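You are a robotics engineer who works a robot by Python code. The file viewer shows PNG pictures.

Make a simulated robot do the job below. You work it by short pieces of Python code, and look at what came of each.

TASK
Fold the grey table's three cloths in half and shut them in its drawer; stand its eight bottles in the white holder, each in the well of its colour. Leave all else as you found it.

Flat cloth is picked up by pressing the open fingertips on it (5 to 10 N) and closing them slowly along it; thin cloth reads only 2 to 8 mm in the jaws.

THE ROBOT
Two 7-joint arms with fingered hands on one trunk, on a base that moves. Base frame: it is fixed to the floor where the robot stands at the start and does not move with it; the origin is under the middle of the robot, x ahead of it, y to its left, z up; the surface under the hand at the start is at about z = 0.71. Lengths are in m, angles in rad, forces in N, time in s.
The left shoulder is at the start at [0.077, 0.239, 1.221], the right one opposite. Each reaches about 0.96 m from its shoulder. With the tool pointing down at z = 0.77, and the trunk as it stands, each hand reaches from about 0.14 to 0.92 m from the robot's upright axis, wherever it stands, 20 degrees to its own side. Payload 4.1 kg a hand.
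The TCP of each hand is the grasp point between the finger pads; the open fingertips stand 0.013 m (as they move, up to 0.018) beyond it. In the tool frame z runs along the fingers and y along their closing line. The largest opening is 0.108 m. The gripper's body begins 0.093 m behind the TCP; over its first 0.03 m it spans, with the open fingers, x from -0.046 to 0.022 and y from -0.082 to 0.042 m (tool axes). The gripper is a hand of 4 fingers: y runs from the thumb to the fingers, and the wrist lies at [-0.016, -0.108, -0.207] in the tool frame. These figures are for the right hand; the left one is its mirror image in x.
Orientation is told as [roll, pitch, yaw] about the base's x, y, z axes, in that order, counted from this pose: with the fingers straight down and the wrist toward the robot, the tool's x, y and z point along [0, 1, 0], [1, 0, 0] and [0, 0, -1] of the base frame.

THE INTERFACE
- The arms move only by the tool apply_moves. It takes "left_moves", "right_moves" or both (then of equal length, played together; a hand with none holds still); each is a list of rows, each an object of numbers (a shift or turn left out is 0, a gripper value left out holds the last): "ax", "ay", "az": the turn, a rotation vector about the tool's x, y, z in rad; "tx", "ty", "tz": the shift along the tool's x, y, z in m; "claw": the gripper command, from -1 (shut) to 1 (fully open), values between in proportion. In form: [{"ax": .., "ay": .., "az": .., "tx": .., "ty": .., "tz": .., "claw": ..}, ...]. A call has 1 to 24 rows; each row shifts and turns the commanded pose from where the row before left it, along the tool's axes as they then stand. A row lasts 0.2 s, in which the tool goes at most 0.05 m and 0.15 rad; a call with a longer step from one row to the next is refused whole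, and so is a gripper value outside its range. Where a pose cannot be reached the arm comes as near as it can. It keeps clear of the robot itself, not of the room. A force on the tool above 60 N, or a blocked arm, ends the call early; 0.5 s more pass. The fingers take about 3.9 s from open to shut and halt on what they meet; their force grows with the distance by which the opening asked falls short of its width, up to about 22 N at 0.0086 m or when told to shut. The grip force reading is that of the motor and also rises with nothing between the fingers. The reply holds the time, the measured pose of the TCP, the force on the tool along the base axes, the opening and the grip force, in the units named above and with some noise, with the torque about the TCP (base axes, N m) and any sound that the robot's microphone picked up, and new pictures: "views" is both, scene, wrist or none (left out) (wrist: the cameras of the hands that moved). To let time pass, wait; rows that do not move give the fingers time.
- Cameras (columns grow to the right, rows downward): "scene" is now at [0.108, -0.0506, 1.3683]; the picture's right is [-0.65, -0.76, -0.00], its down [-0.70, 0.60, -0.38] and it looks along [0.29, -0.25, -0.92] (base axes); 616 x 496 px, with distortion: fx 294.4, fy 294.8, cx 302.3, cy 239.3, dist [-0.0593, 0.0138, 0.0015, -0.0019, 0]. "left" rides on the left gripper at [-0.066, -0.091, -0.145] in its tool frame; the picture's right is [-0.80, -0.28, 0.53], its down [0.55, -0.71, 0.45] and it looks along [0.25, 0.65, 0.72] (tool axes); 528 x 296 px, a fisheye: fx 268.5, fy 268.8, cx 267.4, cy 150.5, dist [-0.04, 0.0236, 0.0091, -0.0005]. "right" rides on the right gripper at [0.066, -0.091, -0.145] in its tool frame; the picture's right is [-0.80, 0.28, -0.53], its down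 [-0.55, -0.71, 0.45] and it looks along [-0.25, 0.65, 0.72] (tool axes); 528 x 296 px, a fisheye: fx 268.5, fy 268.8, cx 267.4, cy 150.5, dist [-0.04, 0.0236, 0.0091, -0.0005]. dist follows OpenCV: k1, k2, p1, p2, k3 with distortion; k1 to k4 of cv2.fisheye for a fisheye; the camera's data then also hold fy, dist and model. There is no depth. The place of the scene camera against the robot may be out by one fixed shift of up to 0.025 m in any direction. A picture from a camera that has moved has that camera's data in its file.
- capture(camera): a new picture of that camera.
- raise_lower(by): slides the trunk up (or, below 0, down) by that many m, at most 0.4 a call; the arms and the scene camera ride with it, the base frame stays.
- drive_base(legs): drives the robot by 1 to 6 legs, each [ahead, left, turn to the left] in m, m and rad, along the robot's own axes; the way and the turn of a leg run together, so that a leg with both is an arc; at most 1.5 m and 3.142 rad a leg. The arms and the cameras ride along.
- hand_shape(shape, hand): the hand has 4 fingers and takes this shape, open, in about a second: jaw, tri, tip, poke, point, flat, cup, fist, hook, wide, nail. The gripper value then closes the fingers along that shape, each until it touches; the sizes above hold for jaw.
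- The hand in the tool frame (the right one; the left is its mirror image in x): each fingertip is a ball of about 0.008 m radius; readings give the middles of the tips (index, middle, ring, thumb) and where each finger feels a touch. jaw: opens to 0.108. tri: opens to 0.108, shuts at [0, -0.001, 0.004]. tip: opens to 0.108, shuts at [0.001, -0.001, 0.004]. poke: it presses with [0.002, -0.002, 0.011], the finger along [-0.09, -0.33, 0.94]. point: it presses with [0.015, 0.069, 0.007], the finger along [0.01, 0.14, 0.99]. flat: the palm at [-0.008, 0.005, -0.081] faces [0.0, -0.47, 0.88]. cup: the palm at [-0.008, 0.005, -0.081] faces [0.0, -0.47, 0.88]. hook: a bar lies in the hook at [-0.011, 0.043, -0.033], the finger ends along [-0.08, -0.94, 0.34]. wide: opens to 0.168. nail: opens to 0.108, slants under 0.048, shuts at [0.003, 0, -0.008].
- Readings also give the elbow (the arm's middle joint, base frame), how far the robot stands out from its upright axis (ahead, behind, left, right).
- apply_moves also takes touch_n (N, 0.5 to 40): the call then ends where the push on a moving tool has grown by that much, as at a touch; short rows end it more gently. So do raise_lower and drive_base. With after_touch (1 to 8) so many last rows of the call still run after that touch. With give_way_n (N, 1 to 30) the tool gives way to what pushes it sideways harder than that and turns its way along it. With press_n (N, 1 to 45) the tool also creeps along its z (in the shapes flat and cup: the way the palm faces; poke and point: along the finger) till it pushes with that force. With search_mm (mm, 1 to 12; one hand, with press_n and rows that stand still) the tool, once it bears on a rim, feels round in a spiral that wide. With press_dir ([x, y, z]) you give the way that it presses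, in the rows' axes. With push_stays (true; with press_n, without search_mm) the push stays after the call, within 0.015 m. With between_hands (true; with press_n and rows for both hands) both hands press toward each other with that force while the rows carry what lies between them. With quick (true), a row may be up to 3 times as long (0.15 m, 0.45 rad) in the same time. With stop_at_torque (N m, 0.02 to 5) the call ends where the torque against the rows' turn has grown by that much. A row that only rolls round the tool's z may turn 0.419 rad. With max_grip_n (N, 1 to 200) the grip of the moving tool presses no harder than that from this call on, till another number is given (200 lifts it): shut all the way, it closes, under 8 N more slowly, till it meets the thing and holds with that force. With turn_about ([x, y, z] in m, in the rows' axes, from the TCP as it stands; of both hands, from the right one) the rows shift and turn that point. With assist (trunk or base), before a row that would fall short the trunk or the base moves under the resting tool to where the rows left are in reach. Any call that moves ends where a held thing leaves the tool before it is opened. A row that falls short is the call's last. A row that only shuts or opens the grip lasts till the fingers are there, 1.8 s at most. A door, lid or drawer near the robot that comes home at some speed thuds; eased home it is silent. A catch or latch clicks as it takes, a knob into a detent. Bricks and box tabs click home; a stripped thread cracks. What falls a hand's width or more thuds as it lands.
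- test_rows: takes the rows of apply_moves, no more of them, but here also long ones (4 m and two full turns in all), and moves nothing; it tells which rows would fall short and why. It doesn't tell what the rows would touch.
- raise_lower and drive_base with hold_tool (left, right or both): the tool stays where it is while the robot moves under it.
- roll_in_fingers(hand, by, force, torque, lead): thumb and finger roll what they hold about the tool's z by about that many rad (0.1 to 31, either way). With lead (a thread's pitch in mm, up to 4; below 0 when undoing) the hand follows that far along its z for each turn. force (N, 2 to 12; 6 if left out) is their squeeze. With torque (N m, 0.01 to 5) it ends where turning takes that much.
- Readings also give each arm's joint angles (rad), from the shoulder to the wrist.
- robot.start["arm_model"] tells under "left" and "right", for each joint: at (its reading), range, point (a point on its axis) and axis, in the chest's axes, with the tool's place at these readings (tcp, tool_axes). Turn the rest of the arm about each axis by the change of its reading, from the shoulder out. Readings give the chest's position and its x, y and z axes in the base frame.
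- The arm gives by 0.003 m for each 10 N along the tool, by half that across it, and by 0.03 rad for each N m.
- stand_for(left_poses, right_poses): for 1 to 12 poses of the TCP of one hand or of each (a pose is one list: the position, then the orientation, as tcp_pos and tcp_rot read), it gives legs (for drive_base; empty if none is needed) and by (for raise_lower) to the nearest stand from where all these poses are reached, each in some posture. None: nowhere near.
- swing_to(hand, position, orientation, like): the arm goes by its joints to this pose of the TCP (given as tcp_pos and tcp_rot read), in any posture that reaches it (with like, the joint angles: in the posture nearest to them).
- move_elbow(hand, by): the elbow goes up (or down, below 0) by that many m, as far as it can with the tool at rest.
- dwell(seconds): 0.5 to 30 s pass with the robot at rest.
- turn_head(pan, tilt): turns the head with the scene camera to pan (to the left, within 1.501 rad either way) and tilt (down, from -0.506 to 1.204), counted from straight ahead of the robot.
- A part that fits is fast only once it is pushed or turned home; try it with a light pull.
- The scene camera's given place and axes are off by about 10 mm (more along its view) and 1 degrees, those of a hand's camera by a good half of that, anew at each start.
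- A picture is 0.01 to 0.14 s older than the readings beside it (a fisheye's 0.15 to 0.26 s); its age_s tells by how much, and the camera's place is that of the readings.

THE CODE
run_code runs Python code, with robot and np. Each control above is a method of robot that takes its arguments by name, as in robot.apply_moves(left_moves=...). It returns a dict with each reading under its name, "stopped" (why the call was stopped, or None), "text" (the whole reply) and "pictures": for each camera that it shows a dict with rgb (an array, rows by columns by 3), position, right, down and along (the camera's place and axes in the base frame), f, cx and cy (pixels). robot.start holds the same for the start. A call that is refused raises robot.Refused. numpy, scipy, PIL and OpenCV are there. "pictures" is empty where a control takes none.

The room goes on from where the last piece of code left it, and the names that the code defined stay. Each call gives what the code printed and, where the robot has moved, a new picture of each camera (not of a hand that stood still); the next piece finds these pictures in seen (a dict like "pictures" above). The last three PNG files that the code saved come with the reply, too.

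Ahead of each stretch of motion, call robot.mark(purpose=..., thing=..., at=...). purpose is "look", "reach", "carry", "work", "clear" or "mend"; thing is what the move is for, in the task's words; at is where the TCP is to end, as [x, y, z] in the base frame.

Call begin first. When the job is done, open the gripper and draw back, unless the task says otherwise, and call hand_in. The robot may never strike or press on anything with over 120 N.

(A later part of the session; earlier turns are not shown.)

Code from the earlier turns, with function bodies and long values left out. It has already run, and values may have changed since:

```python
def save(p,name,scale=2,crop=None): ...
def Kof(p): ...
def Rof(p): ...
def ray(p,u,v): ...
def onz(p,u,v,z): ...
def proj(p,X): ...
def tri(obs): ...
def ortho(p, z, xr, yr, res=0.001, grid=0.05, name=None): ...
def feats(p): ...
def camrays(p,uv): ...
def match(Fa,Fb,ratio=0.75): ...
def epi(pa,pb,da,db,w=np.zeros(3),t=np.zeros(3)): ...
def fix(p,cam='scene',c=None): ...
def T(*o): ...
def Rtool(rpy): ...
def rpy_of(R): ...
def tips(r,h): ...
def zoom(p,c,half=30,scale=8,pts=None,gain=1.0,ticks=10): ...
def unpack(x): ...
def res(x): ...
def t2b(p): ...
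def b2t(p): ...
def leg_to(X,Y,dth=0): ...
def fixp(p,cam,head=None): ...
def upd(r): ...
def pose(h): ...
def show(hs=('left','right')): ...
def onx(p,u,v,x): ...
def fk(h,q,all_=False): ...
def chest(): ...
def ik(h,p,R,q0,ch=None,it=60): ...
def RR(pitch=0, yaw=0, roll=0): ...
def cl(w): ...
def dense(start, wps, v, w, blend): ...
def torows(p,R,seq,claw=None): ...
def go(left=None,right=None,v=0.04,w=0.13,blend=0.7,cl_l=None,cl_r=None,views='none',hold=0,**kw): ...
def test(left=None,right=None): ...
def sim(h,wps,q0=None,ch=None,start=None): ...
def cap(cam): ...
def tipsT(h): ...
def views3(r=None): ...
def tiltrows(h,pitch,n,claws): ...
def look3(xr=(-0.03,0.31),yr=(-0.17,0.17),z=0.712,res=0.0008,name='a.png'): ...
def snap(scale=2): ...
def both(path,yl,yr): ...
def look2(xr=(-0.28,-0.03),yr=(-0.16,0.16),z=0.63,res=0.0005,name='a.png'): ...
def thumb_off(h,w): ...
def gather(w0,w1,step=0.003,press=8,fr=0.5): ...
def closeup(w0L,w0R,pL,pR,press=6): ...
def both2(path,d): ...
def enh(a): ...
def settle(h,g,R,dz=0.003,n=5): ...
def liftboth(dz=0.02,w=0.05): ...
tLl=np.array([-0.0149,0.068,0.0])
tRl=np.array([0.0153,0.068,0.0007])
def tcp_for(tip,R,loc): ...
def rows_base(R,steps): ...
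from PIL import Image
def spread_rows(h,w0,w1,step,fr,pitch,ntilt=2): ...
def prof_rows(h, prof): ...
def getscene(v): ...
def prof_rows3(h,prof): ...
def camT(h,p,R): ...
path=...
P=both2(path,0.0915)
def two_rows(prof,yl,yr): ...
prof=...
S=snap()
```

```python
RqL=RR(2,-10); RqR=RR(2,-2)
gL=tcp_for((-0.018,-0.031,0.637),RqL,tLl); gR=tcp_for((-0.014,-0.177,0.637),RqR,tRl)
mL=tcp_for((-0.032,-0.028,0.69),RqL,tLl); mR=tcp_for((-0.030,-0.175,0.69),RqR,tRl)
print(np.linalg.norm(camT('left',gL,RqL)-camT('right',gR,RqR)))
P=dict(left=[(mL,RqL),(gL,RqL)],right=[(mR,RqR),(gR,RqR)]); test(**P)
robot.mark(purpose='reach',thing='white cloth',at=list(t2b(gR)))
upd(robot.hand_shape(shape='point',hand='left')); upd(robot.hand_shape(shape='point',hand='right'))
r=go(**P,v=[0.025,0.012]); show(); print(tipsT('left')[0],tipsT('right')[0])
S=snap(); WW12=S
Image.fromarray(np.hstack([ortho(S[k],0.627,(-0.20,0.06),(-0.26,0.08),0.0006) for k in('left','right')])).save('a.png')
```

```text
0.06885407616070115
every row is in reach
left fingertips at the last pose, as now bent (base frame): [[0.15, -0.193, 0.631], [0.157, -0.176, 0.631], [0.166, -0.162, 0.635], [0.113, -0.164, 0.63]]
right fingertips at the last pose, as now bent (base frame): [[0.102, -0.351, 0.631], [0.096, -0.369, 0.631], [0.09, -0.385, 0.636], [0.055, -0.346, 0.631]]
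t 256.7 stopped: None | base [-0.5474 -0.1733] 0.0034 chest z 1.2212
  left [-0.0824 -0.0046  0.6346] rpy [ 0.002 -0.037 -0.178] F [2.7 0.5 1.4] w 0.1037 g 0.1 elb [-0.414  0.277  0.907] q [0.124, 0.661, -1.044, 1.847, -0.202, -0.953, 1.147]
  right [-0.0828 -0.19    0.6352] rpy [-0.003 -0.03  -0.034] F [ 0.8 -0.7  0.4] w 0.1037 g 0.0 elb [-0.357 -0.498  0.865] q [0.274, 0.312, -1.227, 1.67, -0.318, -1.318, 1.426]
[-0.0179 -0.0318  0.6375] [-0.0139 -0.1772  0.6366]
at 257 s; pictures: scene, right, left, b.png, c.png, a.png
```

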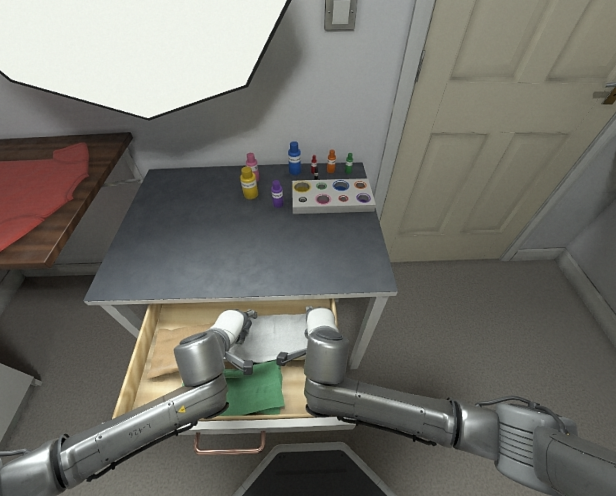

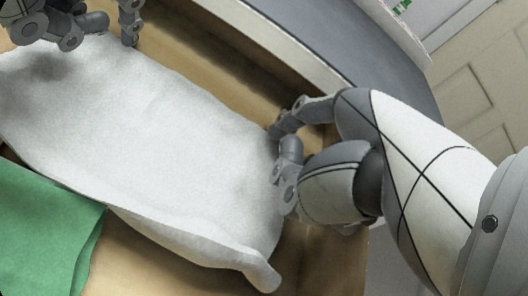

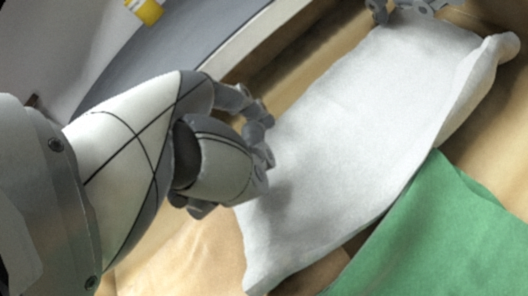

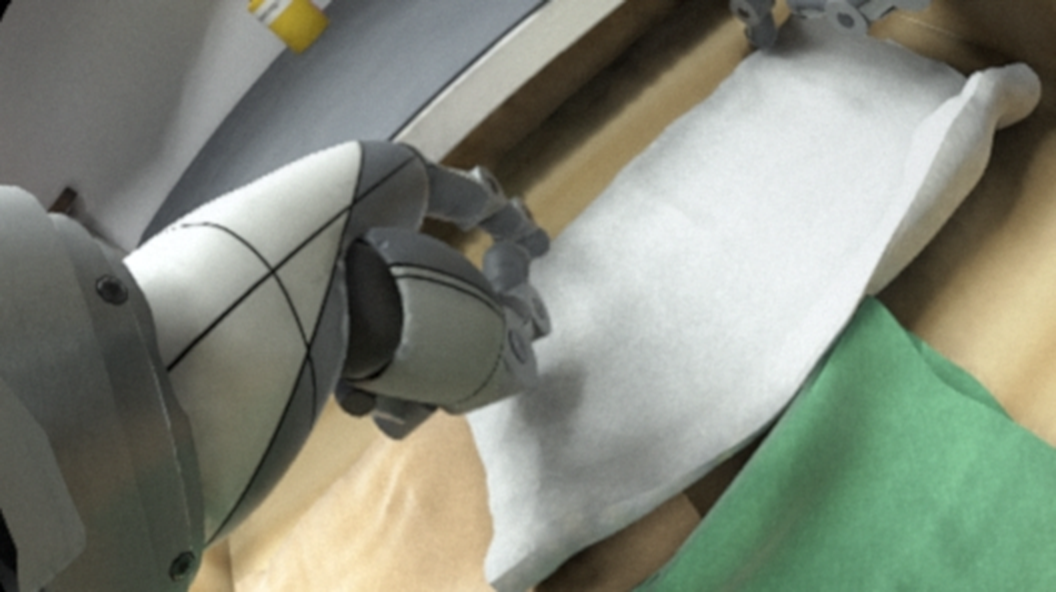

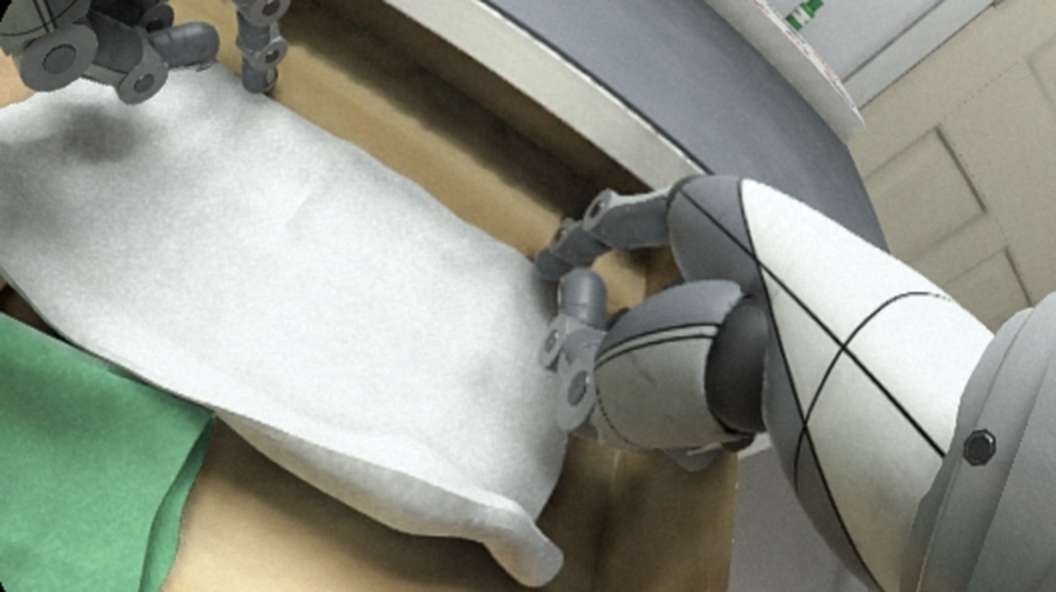

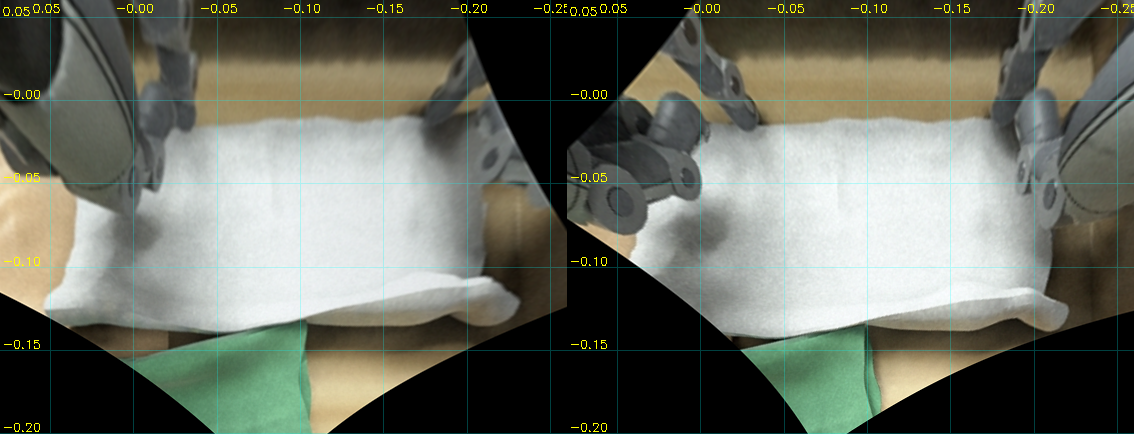

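```python
pL,RL=pose('left'); pR,RRt=pose('right')
stL=[(-0.001,0,-0.002),(0,0,-0.002),(0,0,0),(0,0,0)]+[(-0.0042,0,0)]*9
stR=[(-0.002,0,-0.0015),(0,0,-0.0015),(0,0,0),(0,0,0)]+[(-0.0045,0,0)]*9
robot.mark(purpose='work',thing='white cloth',at=list(t2b(pR+np.array([-0.042,0,-0.004]))))
r=upd(robot.apply_moves(left_moves=rows_base(RL,stL),right_moves=rows_base(RRt,stR),press_n=4,press_dir=[0,-0.035,0.999]))
show(); print(tipsT('left')[0],tipsT('right')[0])
S=snap(); WW13=S
Image.fromarray(np.hstack([ortho(S[k],0.627,(-0.20,0.06),(-0.26,0.08),0.0006) for k in('left','right')])).save('a.png')
```

```text
t 259.8 stopped: None | base [-0.5474 -0.1733] 0.0034 chest z 1.2213
  left [-0.1203 -0.0048  0.6275] rpy [-0.    -0.045 -0.176] F [3.4 2.2 3.6] w 0.1037 g 0.0 elb [-0.449  0.279  0.904] q [0.033, 0.663, -1.042, 1.88, -0.295, -0.941, 1.168]
  right [-0.1254 -0.1905  0.6276] rpy [ 0.    -0.04  -0.036] F [ 2.7 -0.9  4.7] w 0.0 g 0.1 elb [-0.391 -0.503  0.858] q [0.192, 0.321, -1.262, 1.709, -0.412, -1.328, 1.456]
[-0.0561 -0.0306  0.6311] [-0.0564 -0.1778  0.6297]
at 260 s; pictures: scene, right, left, b.png, c.png, a.png
```

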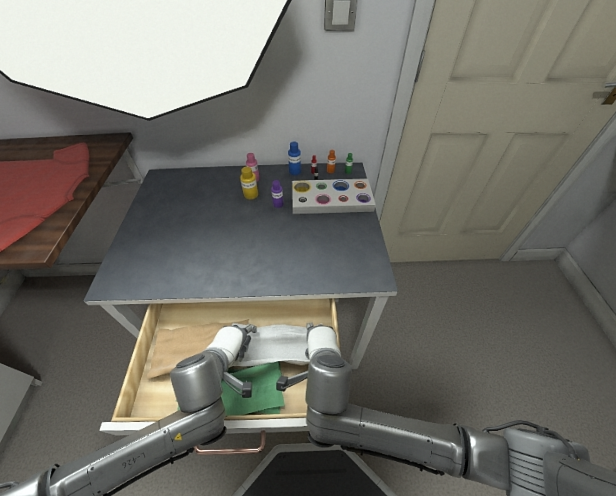

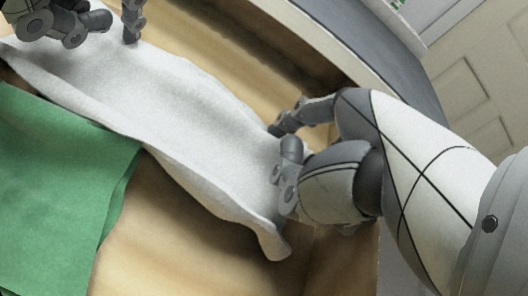

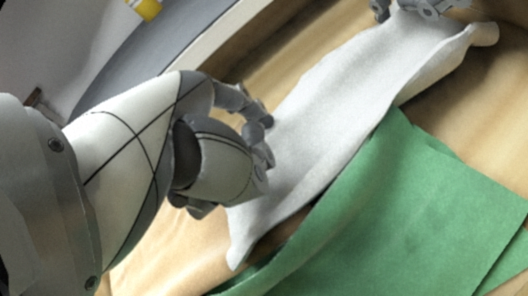

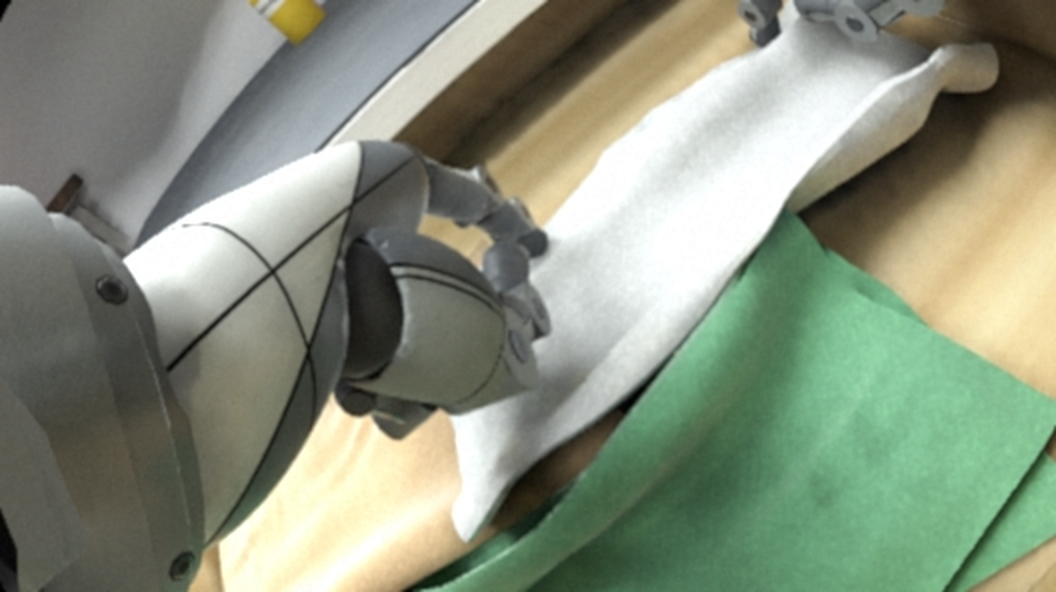

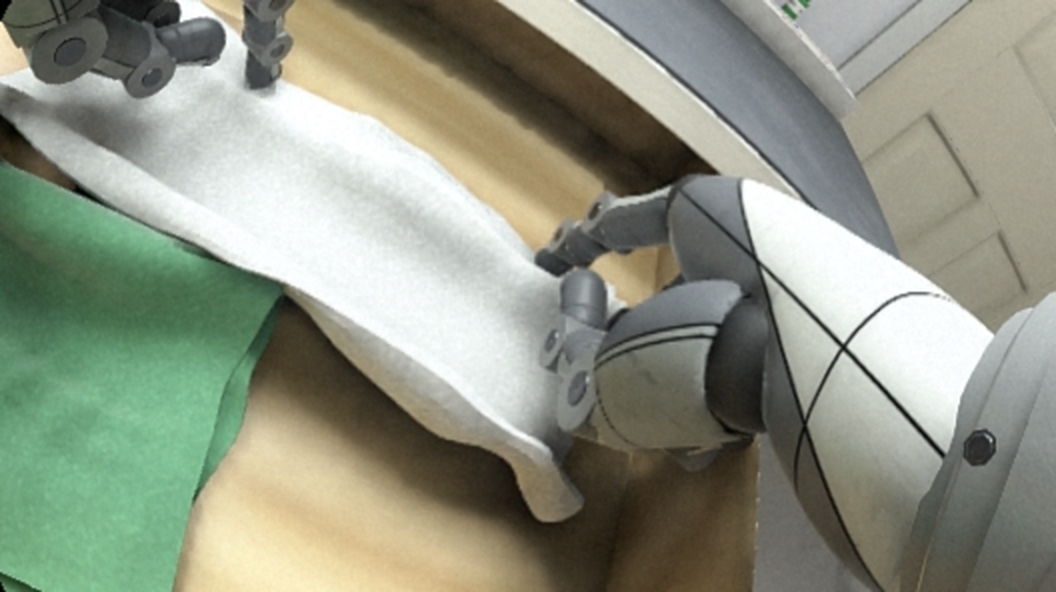

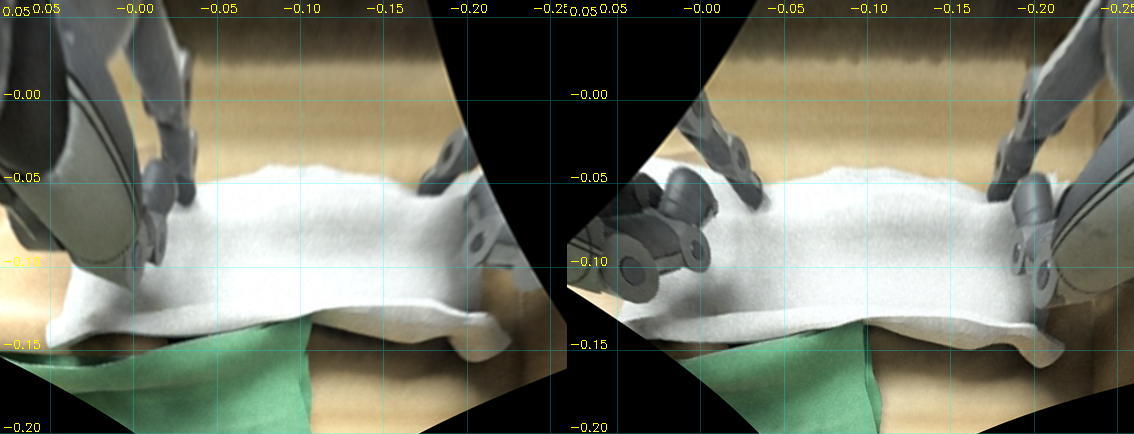

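```python
Image.fromarray(enh(zoom(S['left'],(440,65),(70,62),8))).save('a.png')
Image.fromarray(enh(zoom(S['right'],(225,190),(95,80),6))).save('b.png')
Image.fromarray(enh(zoom(S['scene'],(275,365),(75,55),7))).save('c.png')
for n,(l,r_) in dict(apex6=((940,50),(548,448)),tip7=((997,60),(582,502)),low7=((985,90),(543,521)),greenc=((790,210),(285,288)),foot6=((940,93),(508,462))).items():
    print(n,tri([(S['left'],l[0]/2,l[1]/2),(S['right'],r_[0]/2,r_[1]/2)]))
```

```text
apex6 (array([-0.1425, -0.191 ,  0.6434]), [array([1.8, 1.2]), array([ 0.7, -2.3])])
tip7 (array([-0.151 , -0.2165,  0.6291]), [array([-2. , -1.5]), array([-1. ,  2.6])])
low7 (array([-0.1528, -0.2117,  0.6149]), [array([2.8, 1.5]), array([ 0.7, -3.5])])
greenc (array([-0.1422, -0.1003,  0.6428]), [array([0.1, 0.1]), array([ 0. , -0.1])])
foot6 (array([-0.1441, -0.1872,  0.6261]), [array([2. , 1.3]), array([ 0.7, -2.6])])
at 260 s; pictures: a.png, b.png, c.png
```

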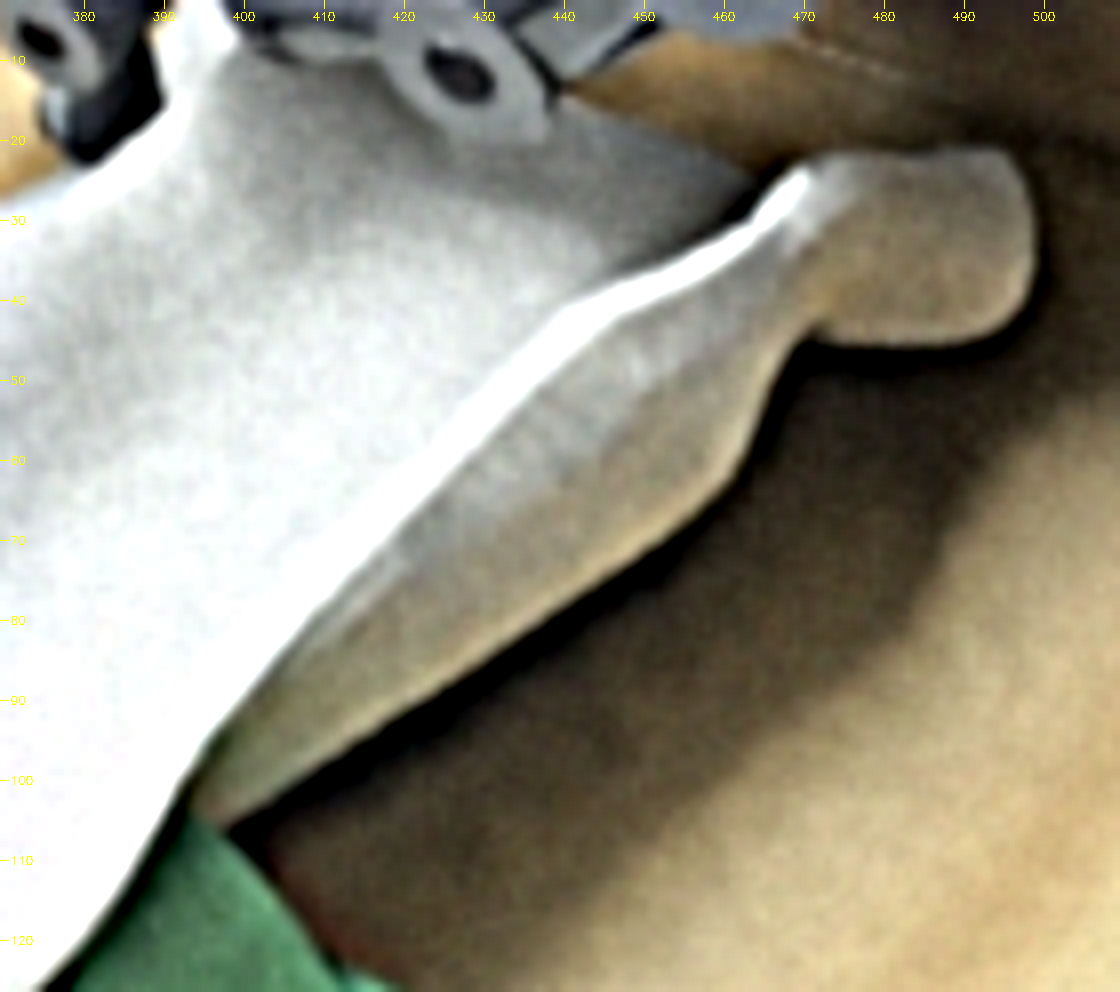

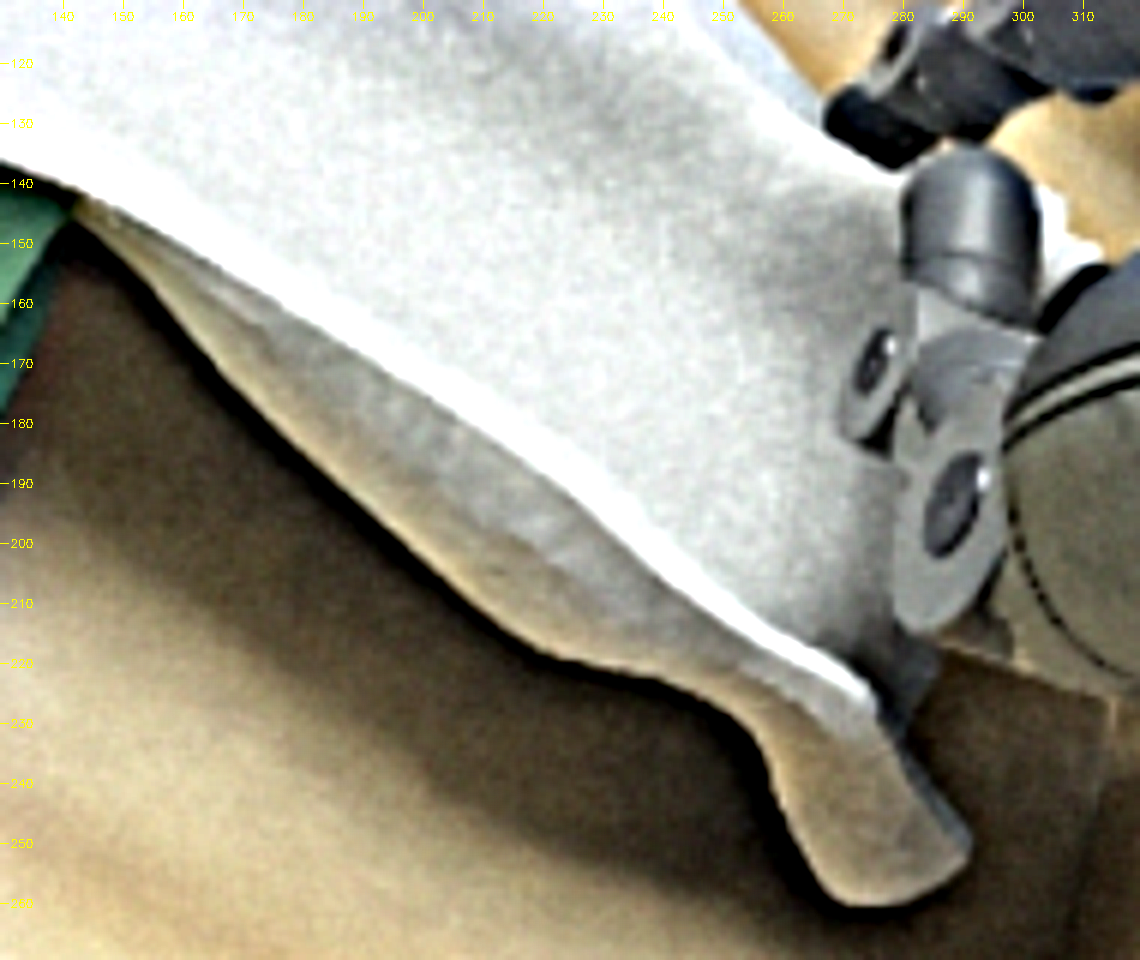

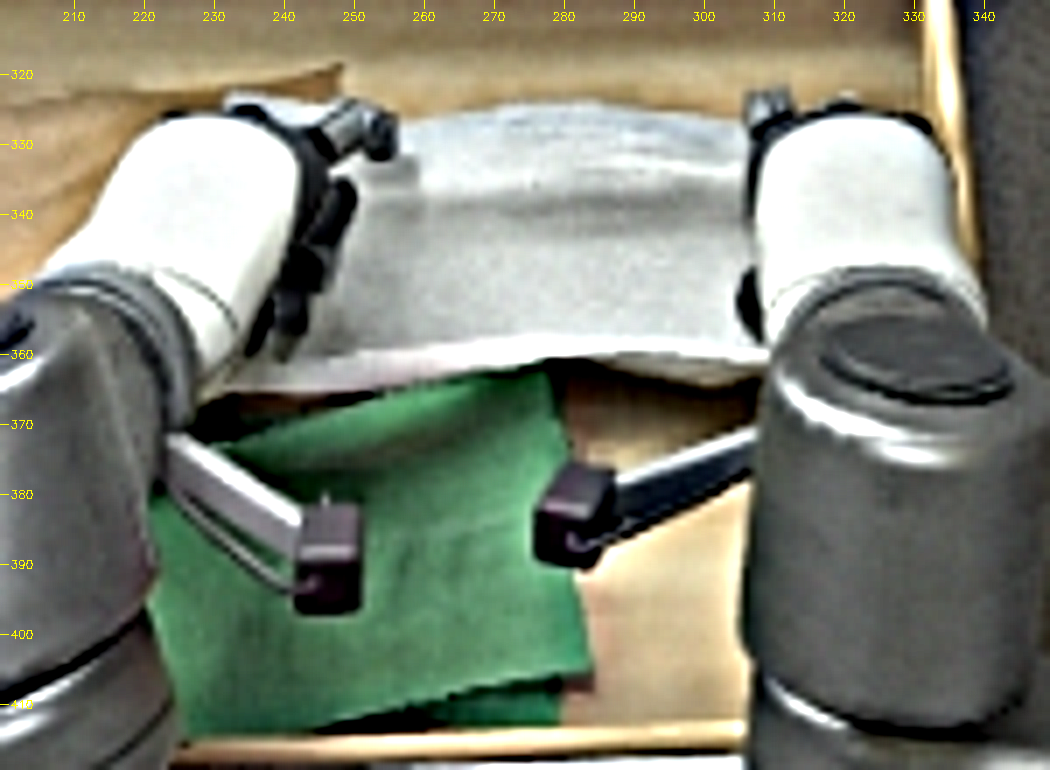

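```python
pL,RL=pose('left'); pR,RRt=pose('right')
eL=np.array([-0.165,0.03,0.75]); eR=np.array([-0.155,-0.205,0.755])
robot.mark(purpose='clear',thing='white cloth',at=list(t2b(eR)))
r=go(left=[(pL+[0,0,0.008],RqL),(pL+[-0.004,0,0.03],RqL),(eL,RR(4,-8))],right=[(pR+[0,0,0.008],RqR),(pR+[-0.004,0,0.03],RqR),(eR,RR(4,0))],v=[0.003,0.012,0.03])
show()
S=snap(); WW14=S
Image.fromarray(np.hstack([ortho(S[k],0.627,(-0.20,0.06),(-0.26,0.08),0.0006) for k in('left','right')])).save('a.png')
```

```text
t 262.4 stopped: None | base [-0.5474 -0.1733] 0.0034 chest z 1.2216
  left [-0.1648  0.03    0.7494] rpy [-0.002 -0.058 -0.146] F [ 1.6 -0.  -2.9] w 0.1037 g 0.1 elb [-0.477  0.338  0.952] q [-0.044, 0.86, -0.995, 2.327, -0.243, -1.19, 1.14]
  right [-0.1544 -0.2047  0.7534] rpy [-0.005 -0.058  0.002] F [ 0.6 -0.6 -1.3] w 0.0 g 0.2 elb [-0.391 -0.523  0.863] q [0.19, 0.374, -1.25, 2.133, -0.394, -1.646, 1.274]
at 262 s; pictures: scene, right, left, b.png, c.png, a.png
```

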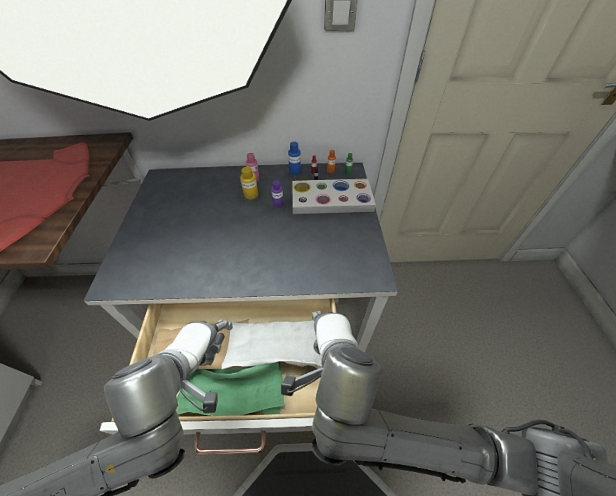

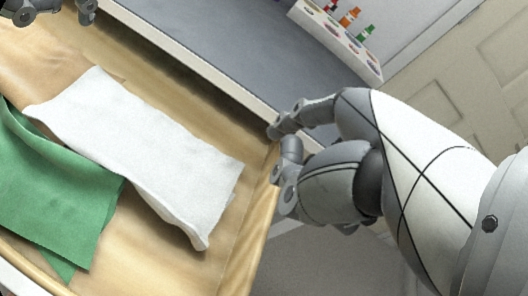

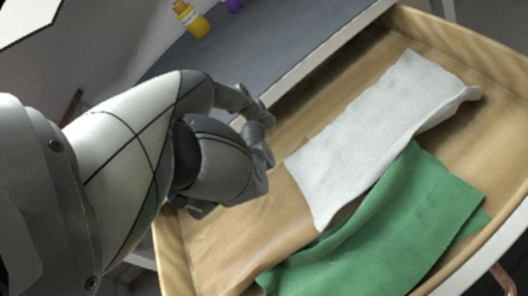

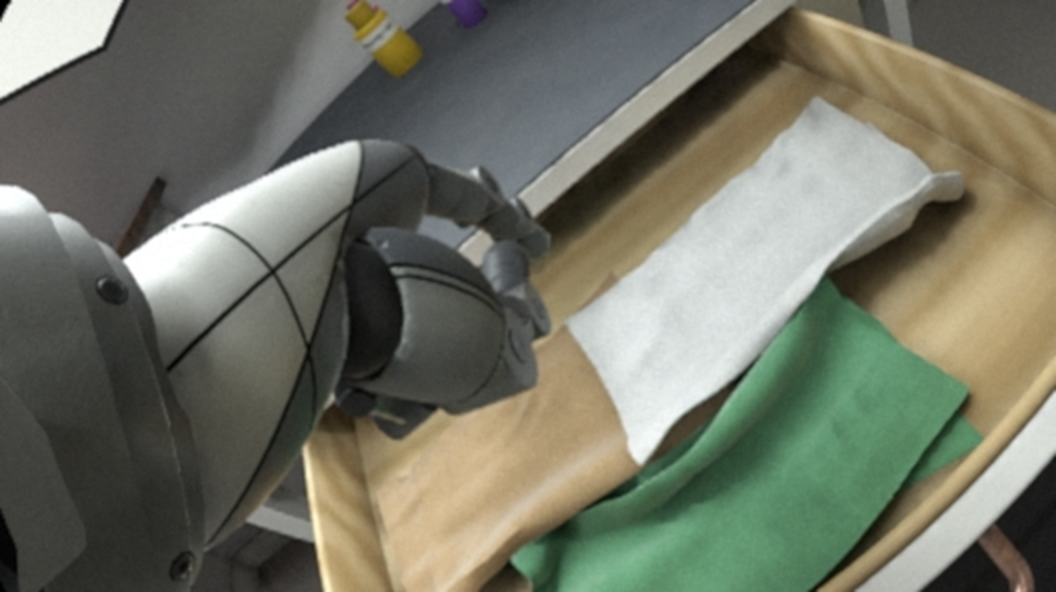

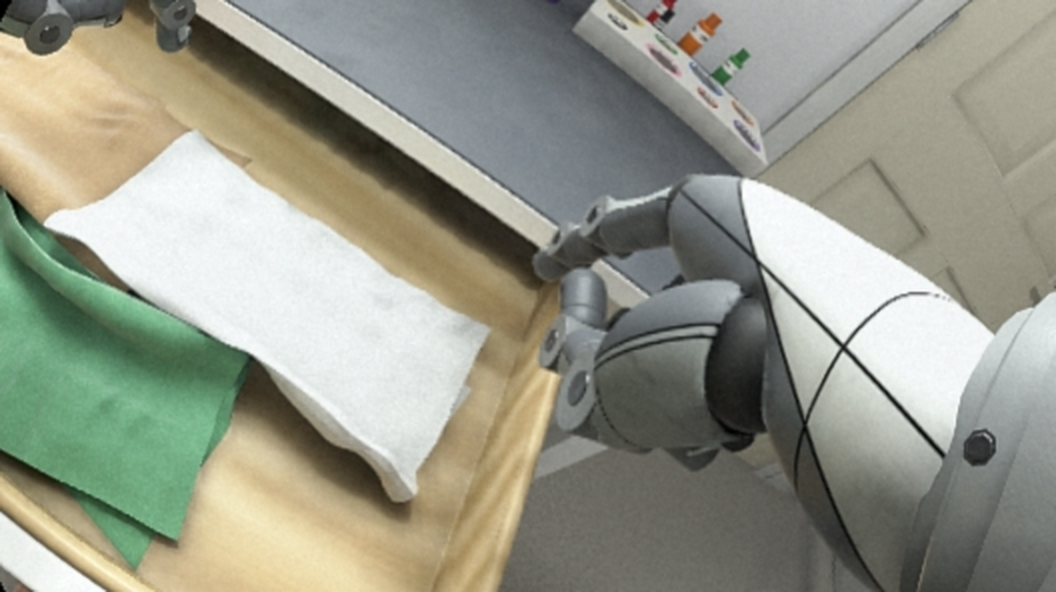

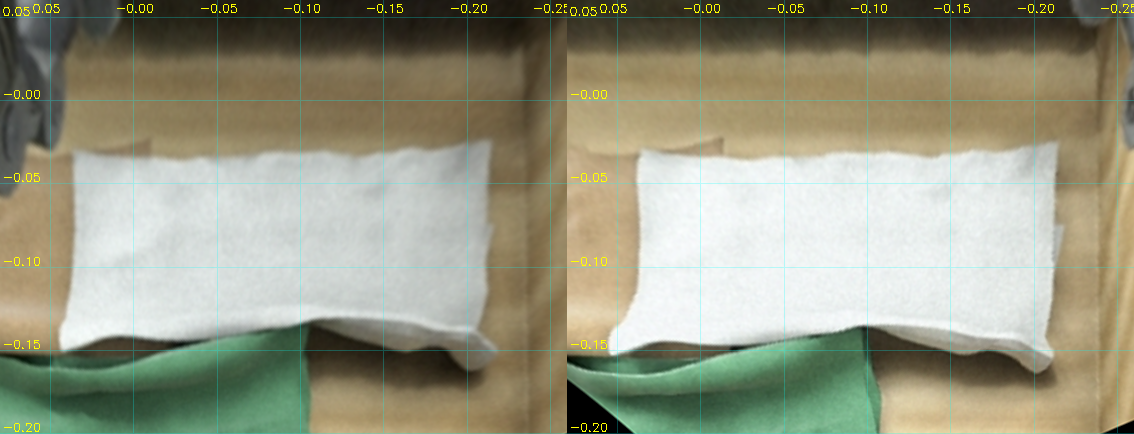

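```python
Image.fromarray(enh(zoom(S['left'],(440,95),(50,50),10))).save('a.png')
Image.fromarray(enh(zoom(S['right'],(185,205),(70,55),8))).save('b.png')
Image.fromarray(np.hstack([enh(zoom(S['left'],(315,195),(40,50),7)),enh(zoom(S['right'],(62,100),(50,50),7))])).save('c.png')
for n,(l,r_) in dict(apex6=((933,173),(390,462)),tip7=((961,178),(415,492)),low7=((955,199),(392,500)),Lnose=((640,466),(45,222)),Lcorner=((565,323),(193,130)),Rcorner=((816,97),(491,327))).items():
    print(n,tri([(S['left'],l[0]/2,l[1]/2),(S['right'],r_[0]/2,r_[1]/2)]))
```

```text
apex6 (array([-0.1541, -0.1861,  0.6545]), [array([1.1, 0.7]), array([ 0.4, -1.4])])
tip7 (array([-0.1569, -0.2093,  0.6343]), [array([-0.7, -0.6]), array([-0.4,  1. ])])
low7 (array([-0.1604, -0.2022,  0.6221]), [array([1. , 0.6]), array([ 0.3, -1.3])])
Lnose (array([-0.1592,  0.0397,  0.646 ]), [array([-0.6, -0.6]), array([-0.4,  0.8])])
Lcorner (array([-0.0302,  0.0365,  0.6247]), [array([-0.2, -0.2]), array([-0.1,  0.3])])
Rcorner (array([-0.0221, -0.2155,  0.6238]), [array([-0.3, -0.3]), array([-0.2,  0.4])])
at 262 s; pictures: a.png, b.png, c.png
```

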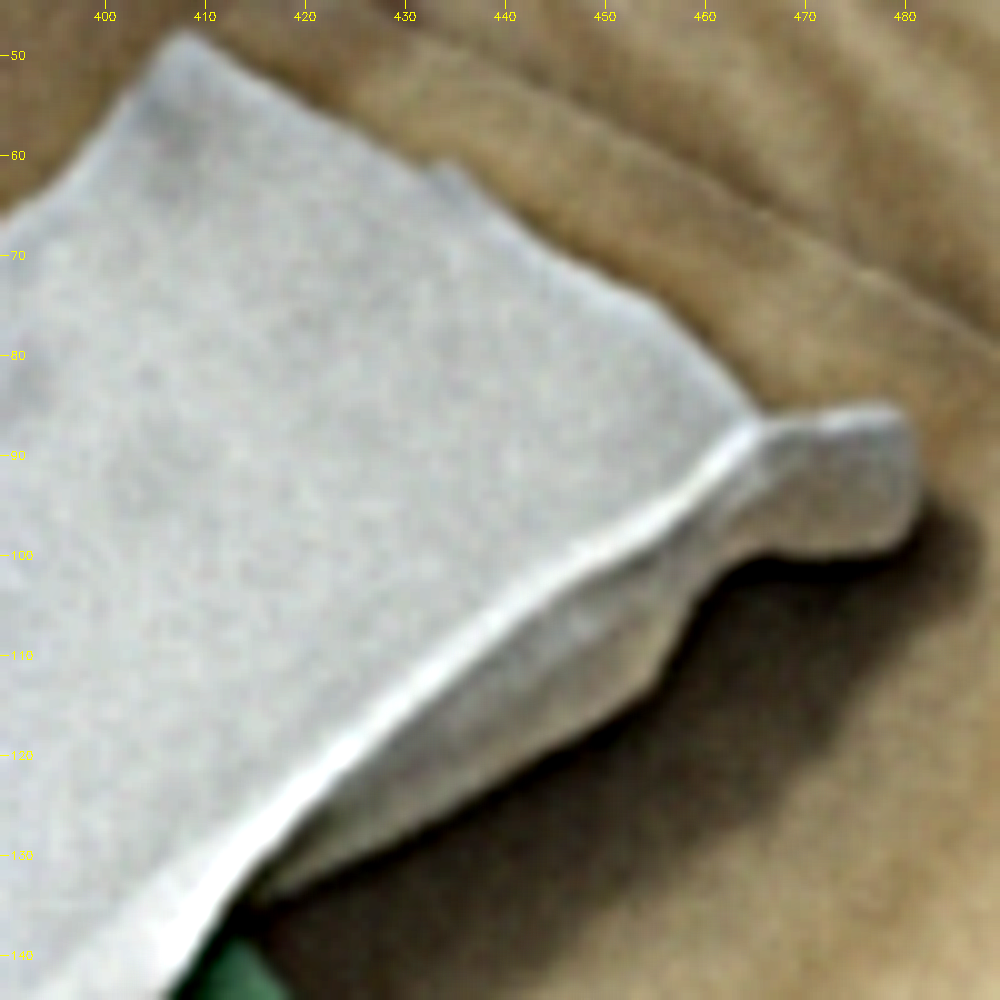

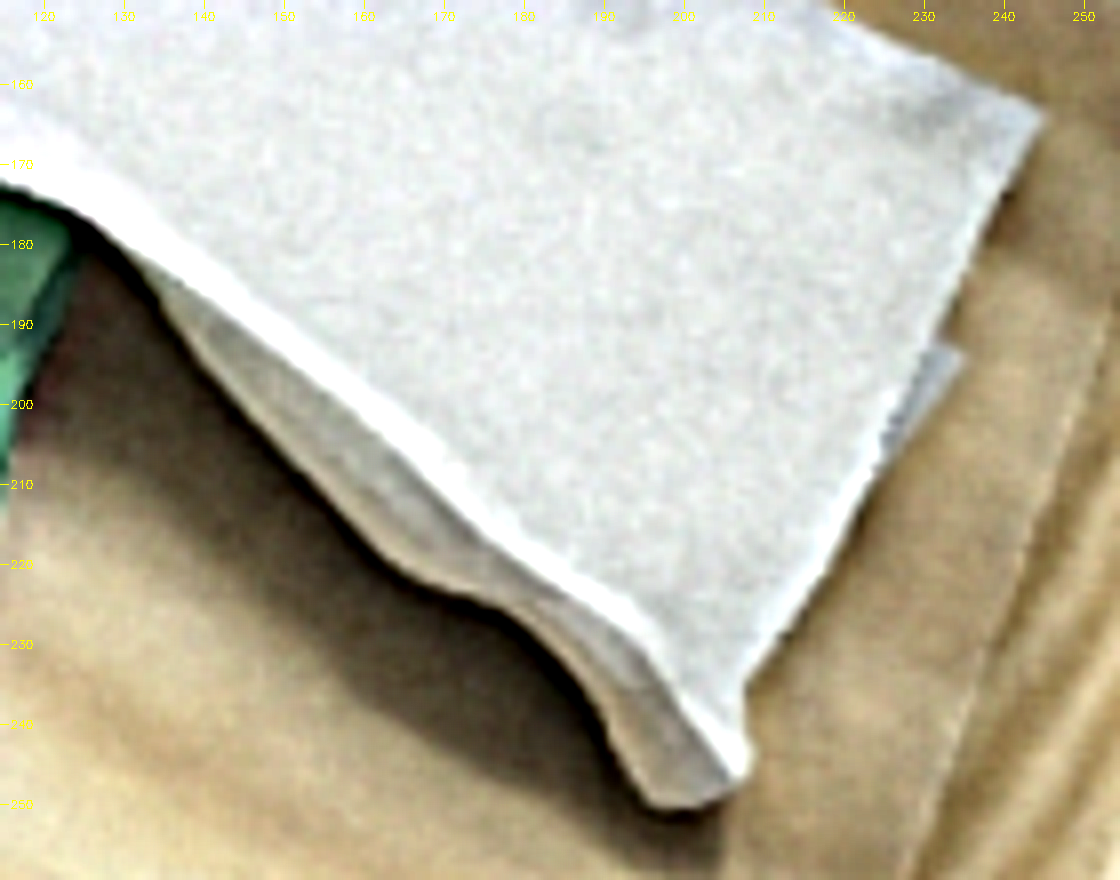

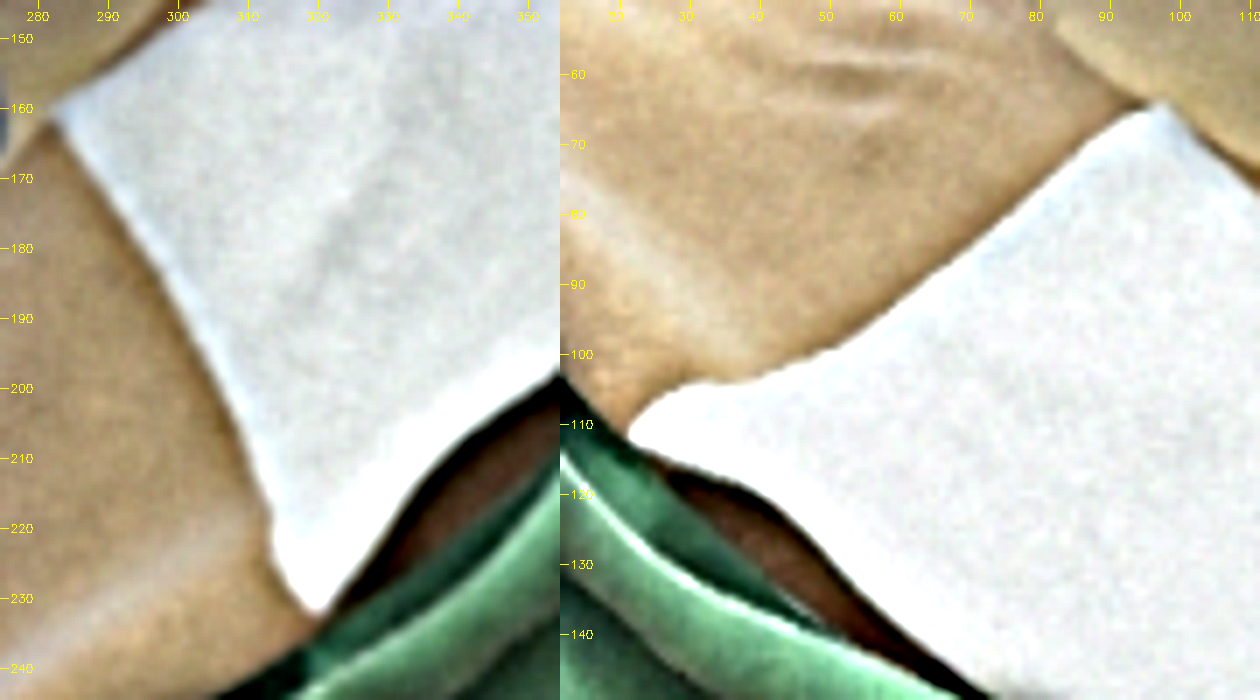

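```python
Rq=RR(0,-14)
w1=tcp_for((-0.136,-0.189,0.69),Rq,tRl); w2=tcp_for((-0.146,-0.189,0.664),Rq,tRl); w3=tcp_for((-0.159,-0.189,0.640),Rq,tRl)
P=dict(right=[(w1,Rq),(w2,Rq),(w3,Rq)]); test(**P)
robot.mark(purpose='work',thing='white cloth',at=list(t2b(w3+[0,0,-0.006])))
r=go(**P,v=[0.02,0.008,0.005],w=0.07); show(['right']); print(tipsT('right')[0])
r=upd(robot.apply_moves(right_moves=[dict(tz=0.001),dict(tz=0.001),{},{},{}],press_n=4,press_dir=[0,0,1],push_stays=True)); show(['right']); print(tipsT('right')[0])
S=snap(); WW15=S
Image.fromarray(np.hstack([ortho(S[k],0.627,(-0.22,0.04),(-0.26,0.08),0.0006) for k in('left','right')])).save('a.png')
```

```text
every row is in reach
right fingertips at the last pose, as now bent (base frame): [[0.006, -0.328, 0.64], [-0.072, -0.312, 0.701], [-0.083, -0.324, 0.708], [-0.025, -0.314, 0.669]]
t 265.8 stopped: None | base [-0.5474 -0.1733] 0.0034 chest z 1.2214
  right [-0.2275 -0.1866  0.6404] rpy [ 0.003 -0.003 -0.246] F [ 0.5 -1.5  0.4] w 0.0 g 0.1 elb [-0.468 -0.486  0.845] q [0.005, 0.271, -1.328, 1.817, -0.581, -1.562, 1.592]
[-0.1574 -0.1886  0.6401]
t 267.2 stopped: None | base [-0.5474 -0.1733] 0.0034 chest z 1.2214
  right [-0.2279 -0.1865  0.6352] rpy [ 0.004 -0.004 -0.247] F [-0.1 -1.8  1.3] w 0.0 g 0.0 elb [-0.468 -0.486  0.844] q [0.003, 0.269, -1.326, 1.799, -0.583, -1.548, 1.6]
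[-0.1578 -0.1886  0.6349]
at 267 s; pictures: scene, right, b.png, c.png, a.png
```

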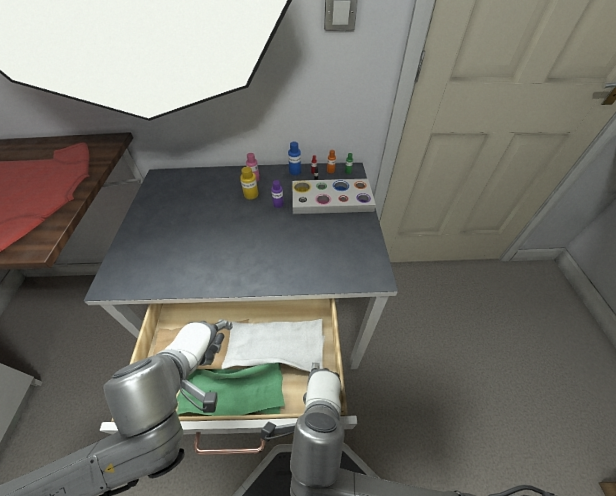

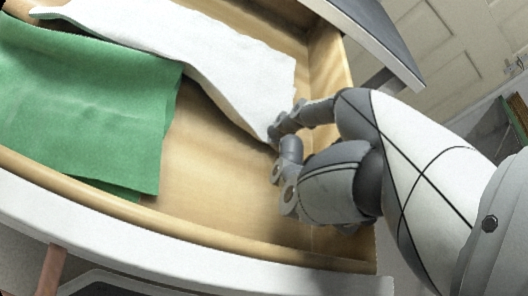

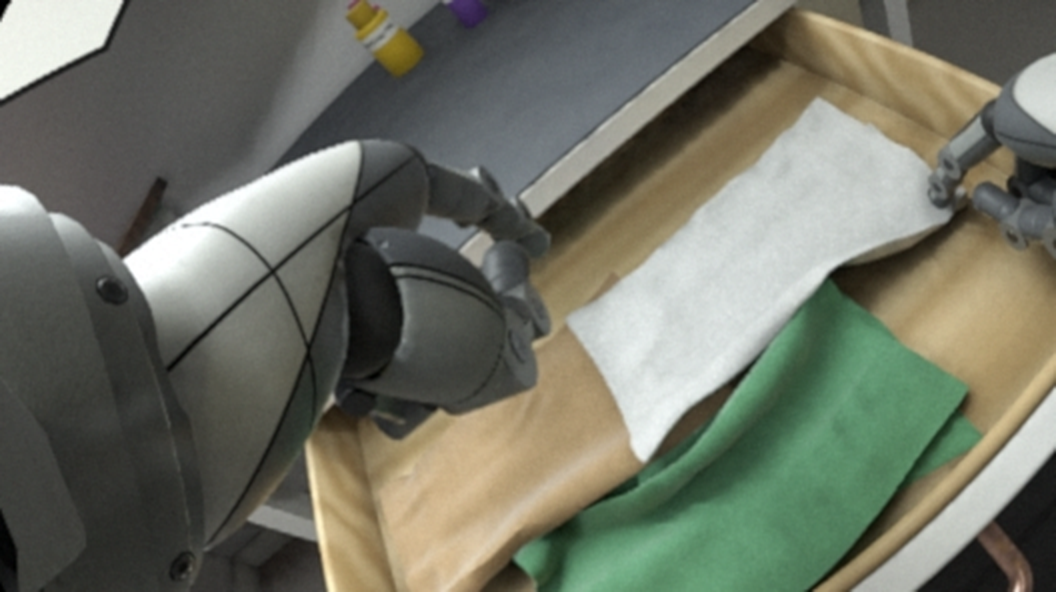

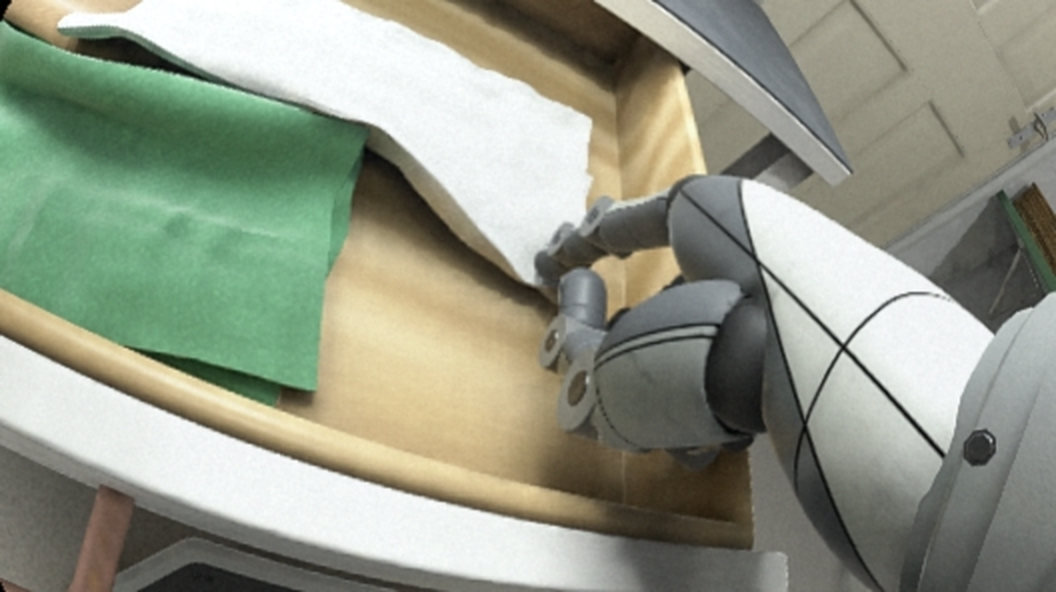

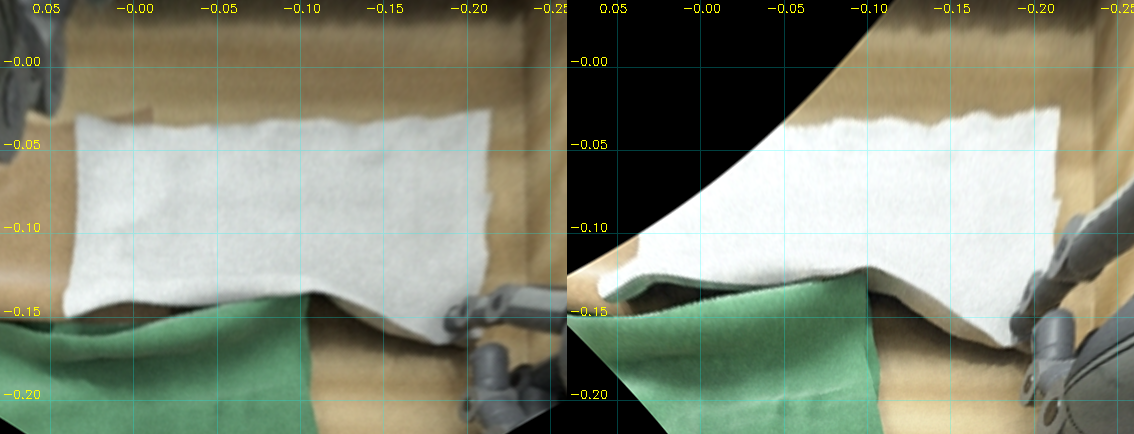

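```python
pR,RRt=pose('right')
r=upd(robot.apply_moves(right_moves=rows_base(RRt,[(-0.003,0,0)]*5+[(0,0,0)]),press_n=3,press_dir=[0,0,1],push_stays=True)); show(['right']); print(tipsT('right')[0])
S=snap(); WW16=S
Image.fromarray(np.hstack([ortho(S[k],0.627,(-0.22,0.0),(-0.26,-0.05),0.0004) for k in('left','right')])).save('a.png')
```

```text
t 268.6 stopped: None | base [-0.5474 -0.1733] 0.0034 chest z 1.2215
  right [-0.2408 -0.1864  0.6335] rpy [ 0.005  0.    -0.247] F [7.3 0.8 3.4] w 0.0 g 0.0 elb [-0.479 -0.487  0.845] q [-0.021, 0.272, -1.34, 1.806, -0.606, -1.548, 1.609]
  > right_touch: [-, -, -, [0.0006, -0.0246, -0.0493]]
[-0.1707 -0.1885  0.633 ]
at 269 s; pictures: scene, right, b.png, c.png, a.png
```

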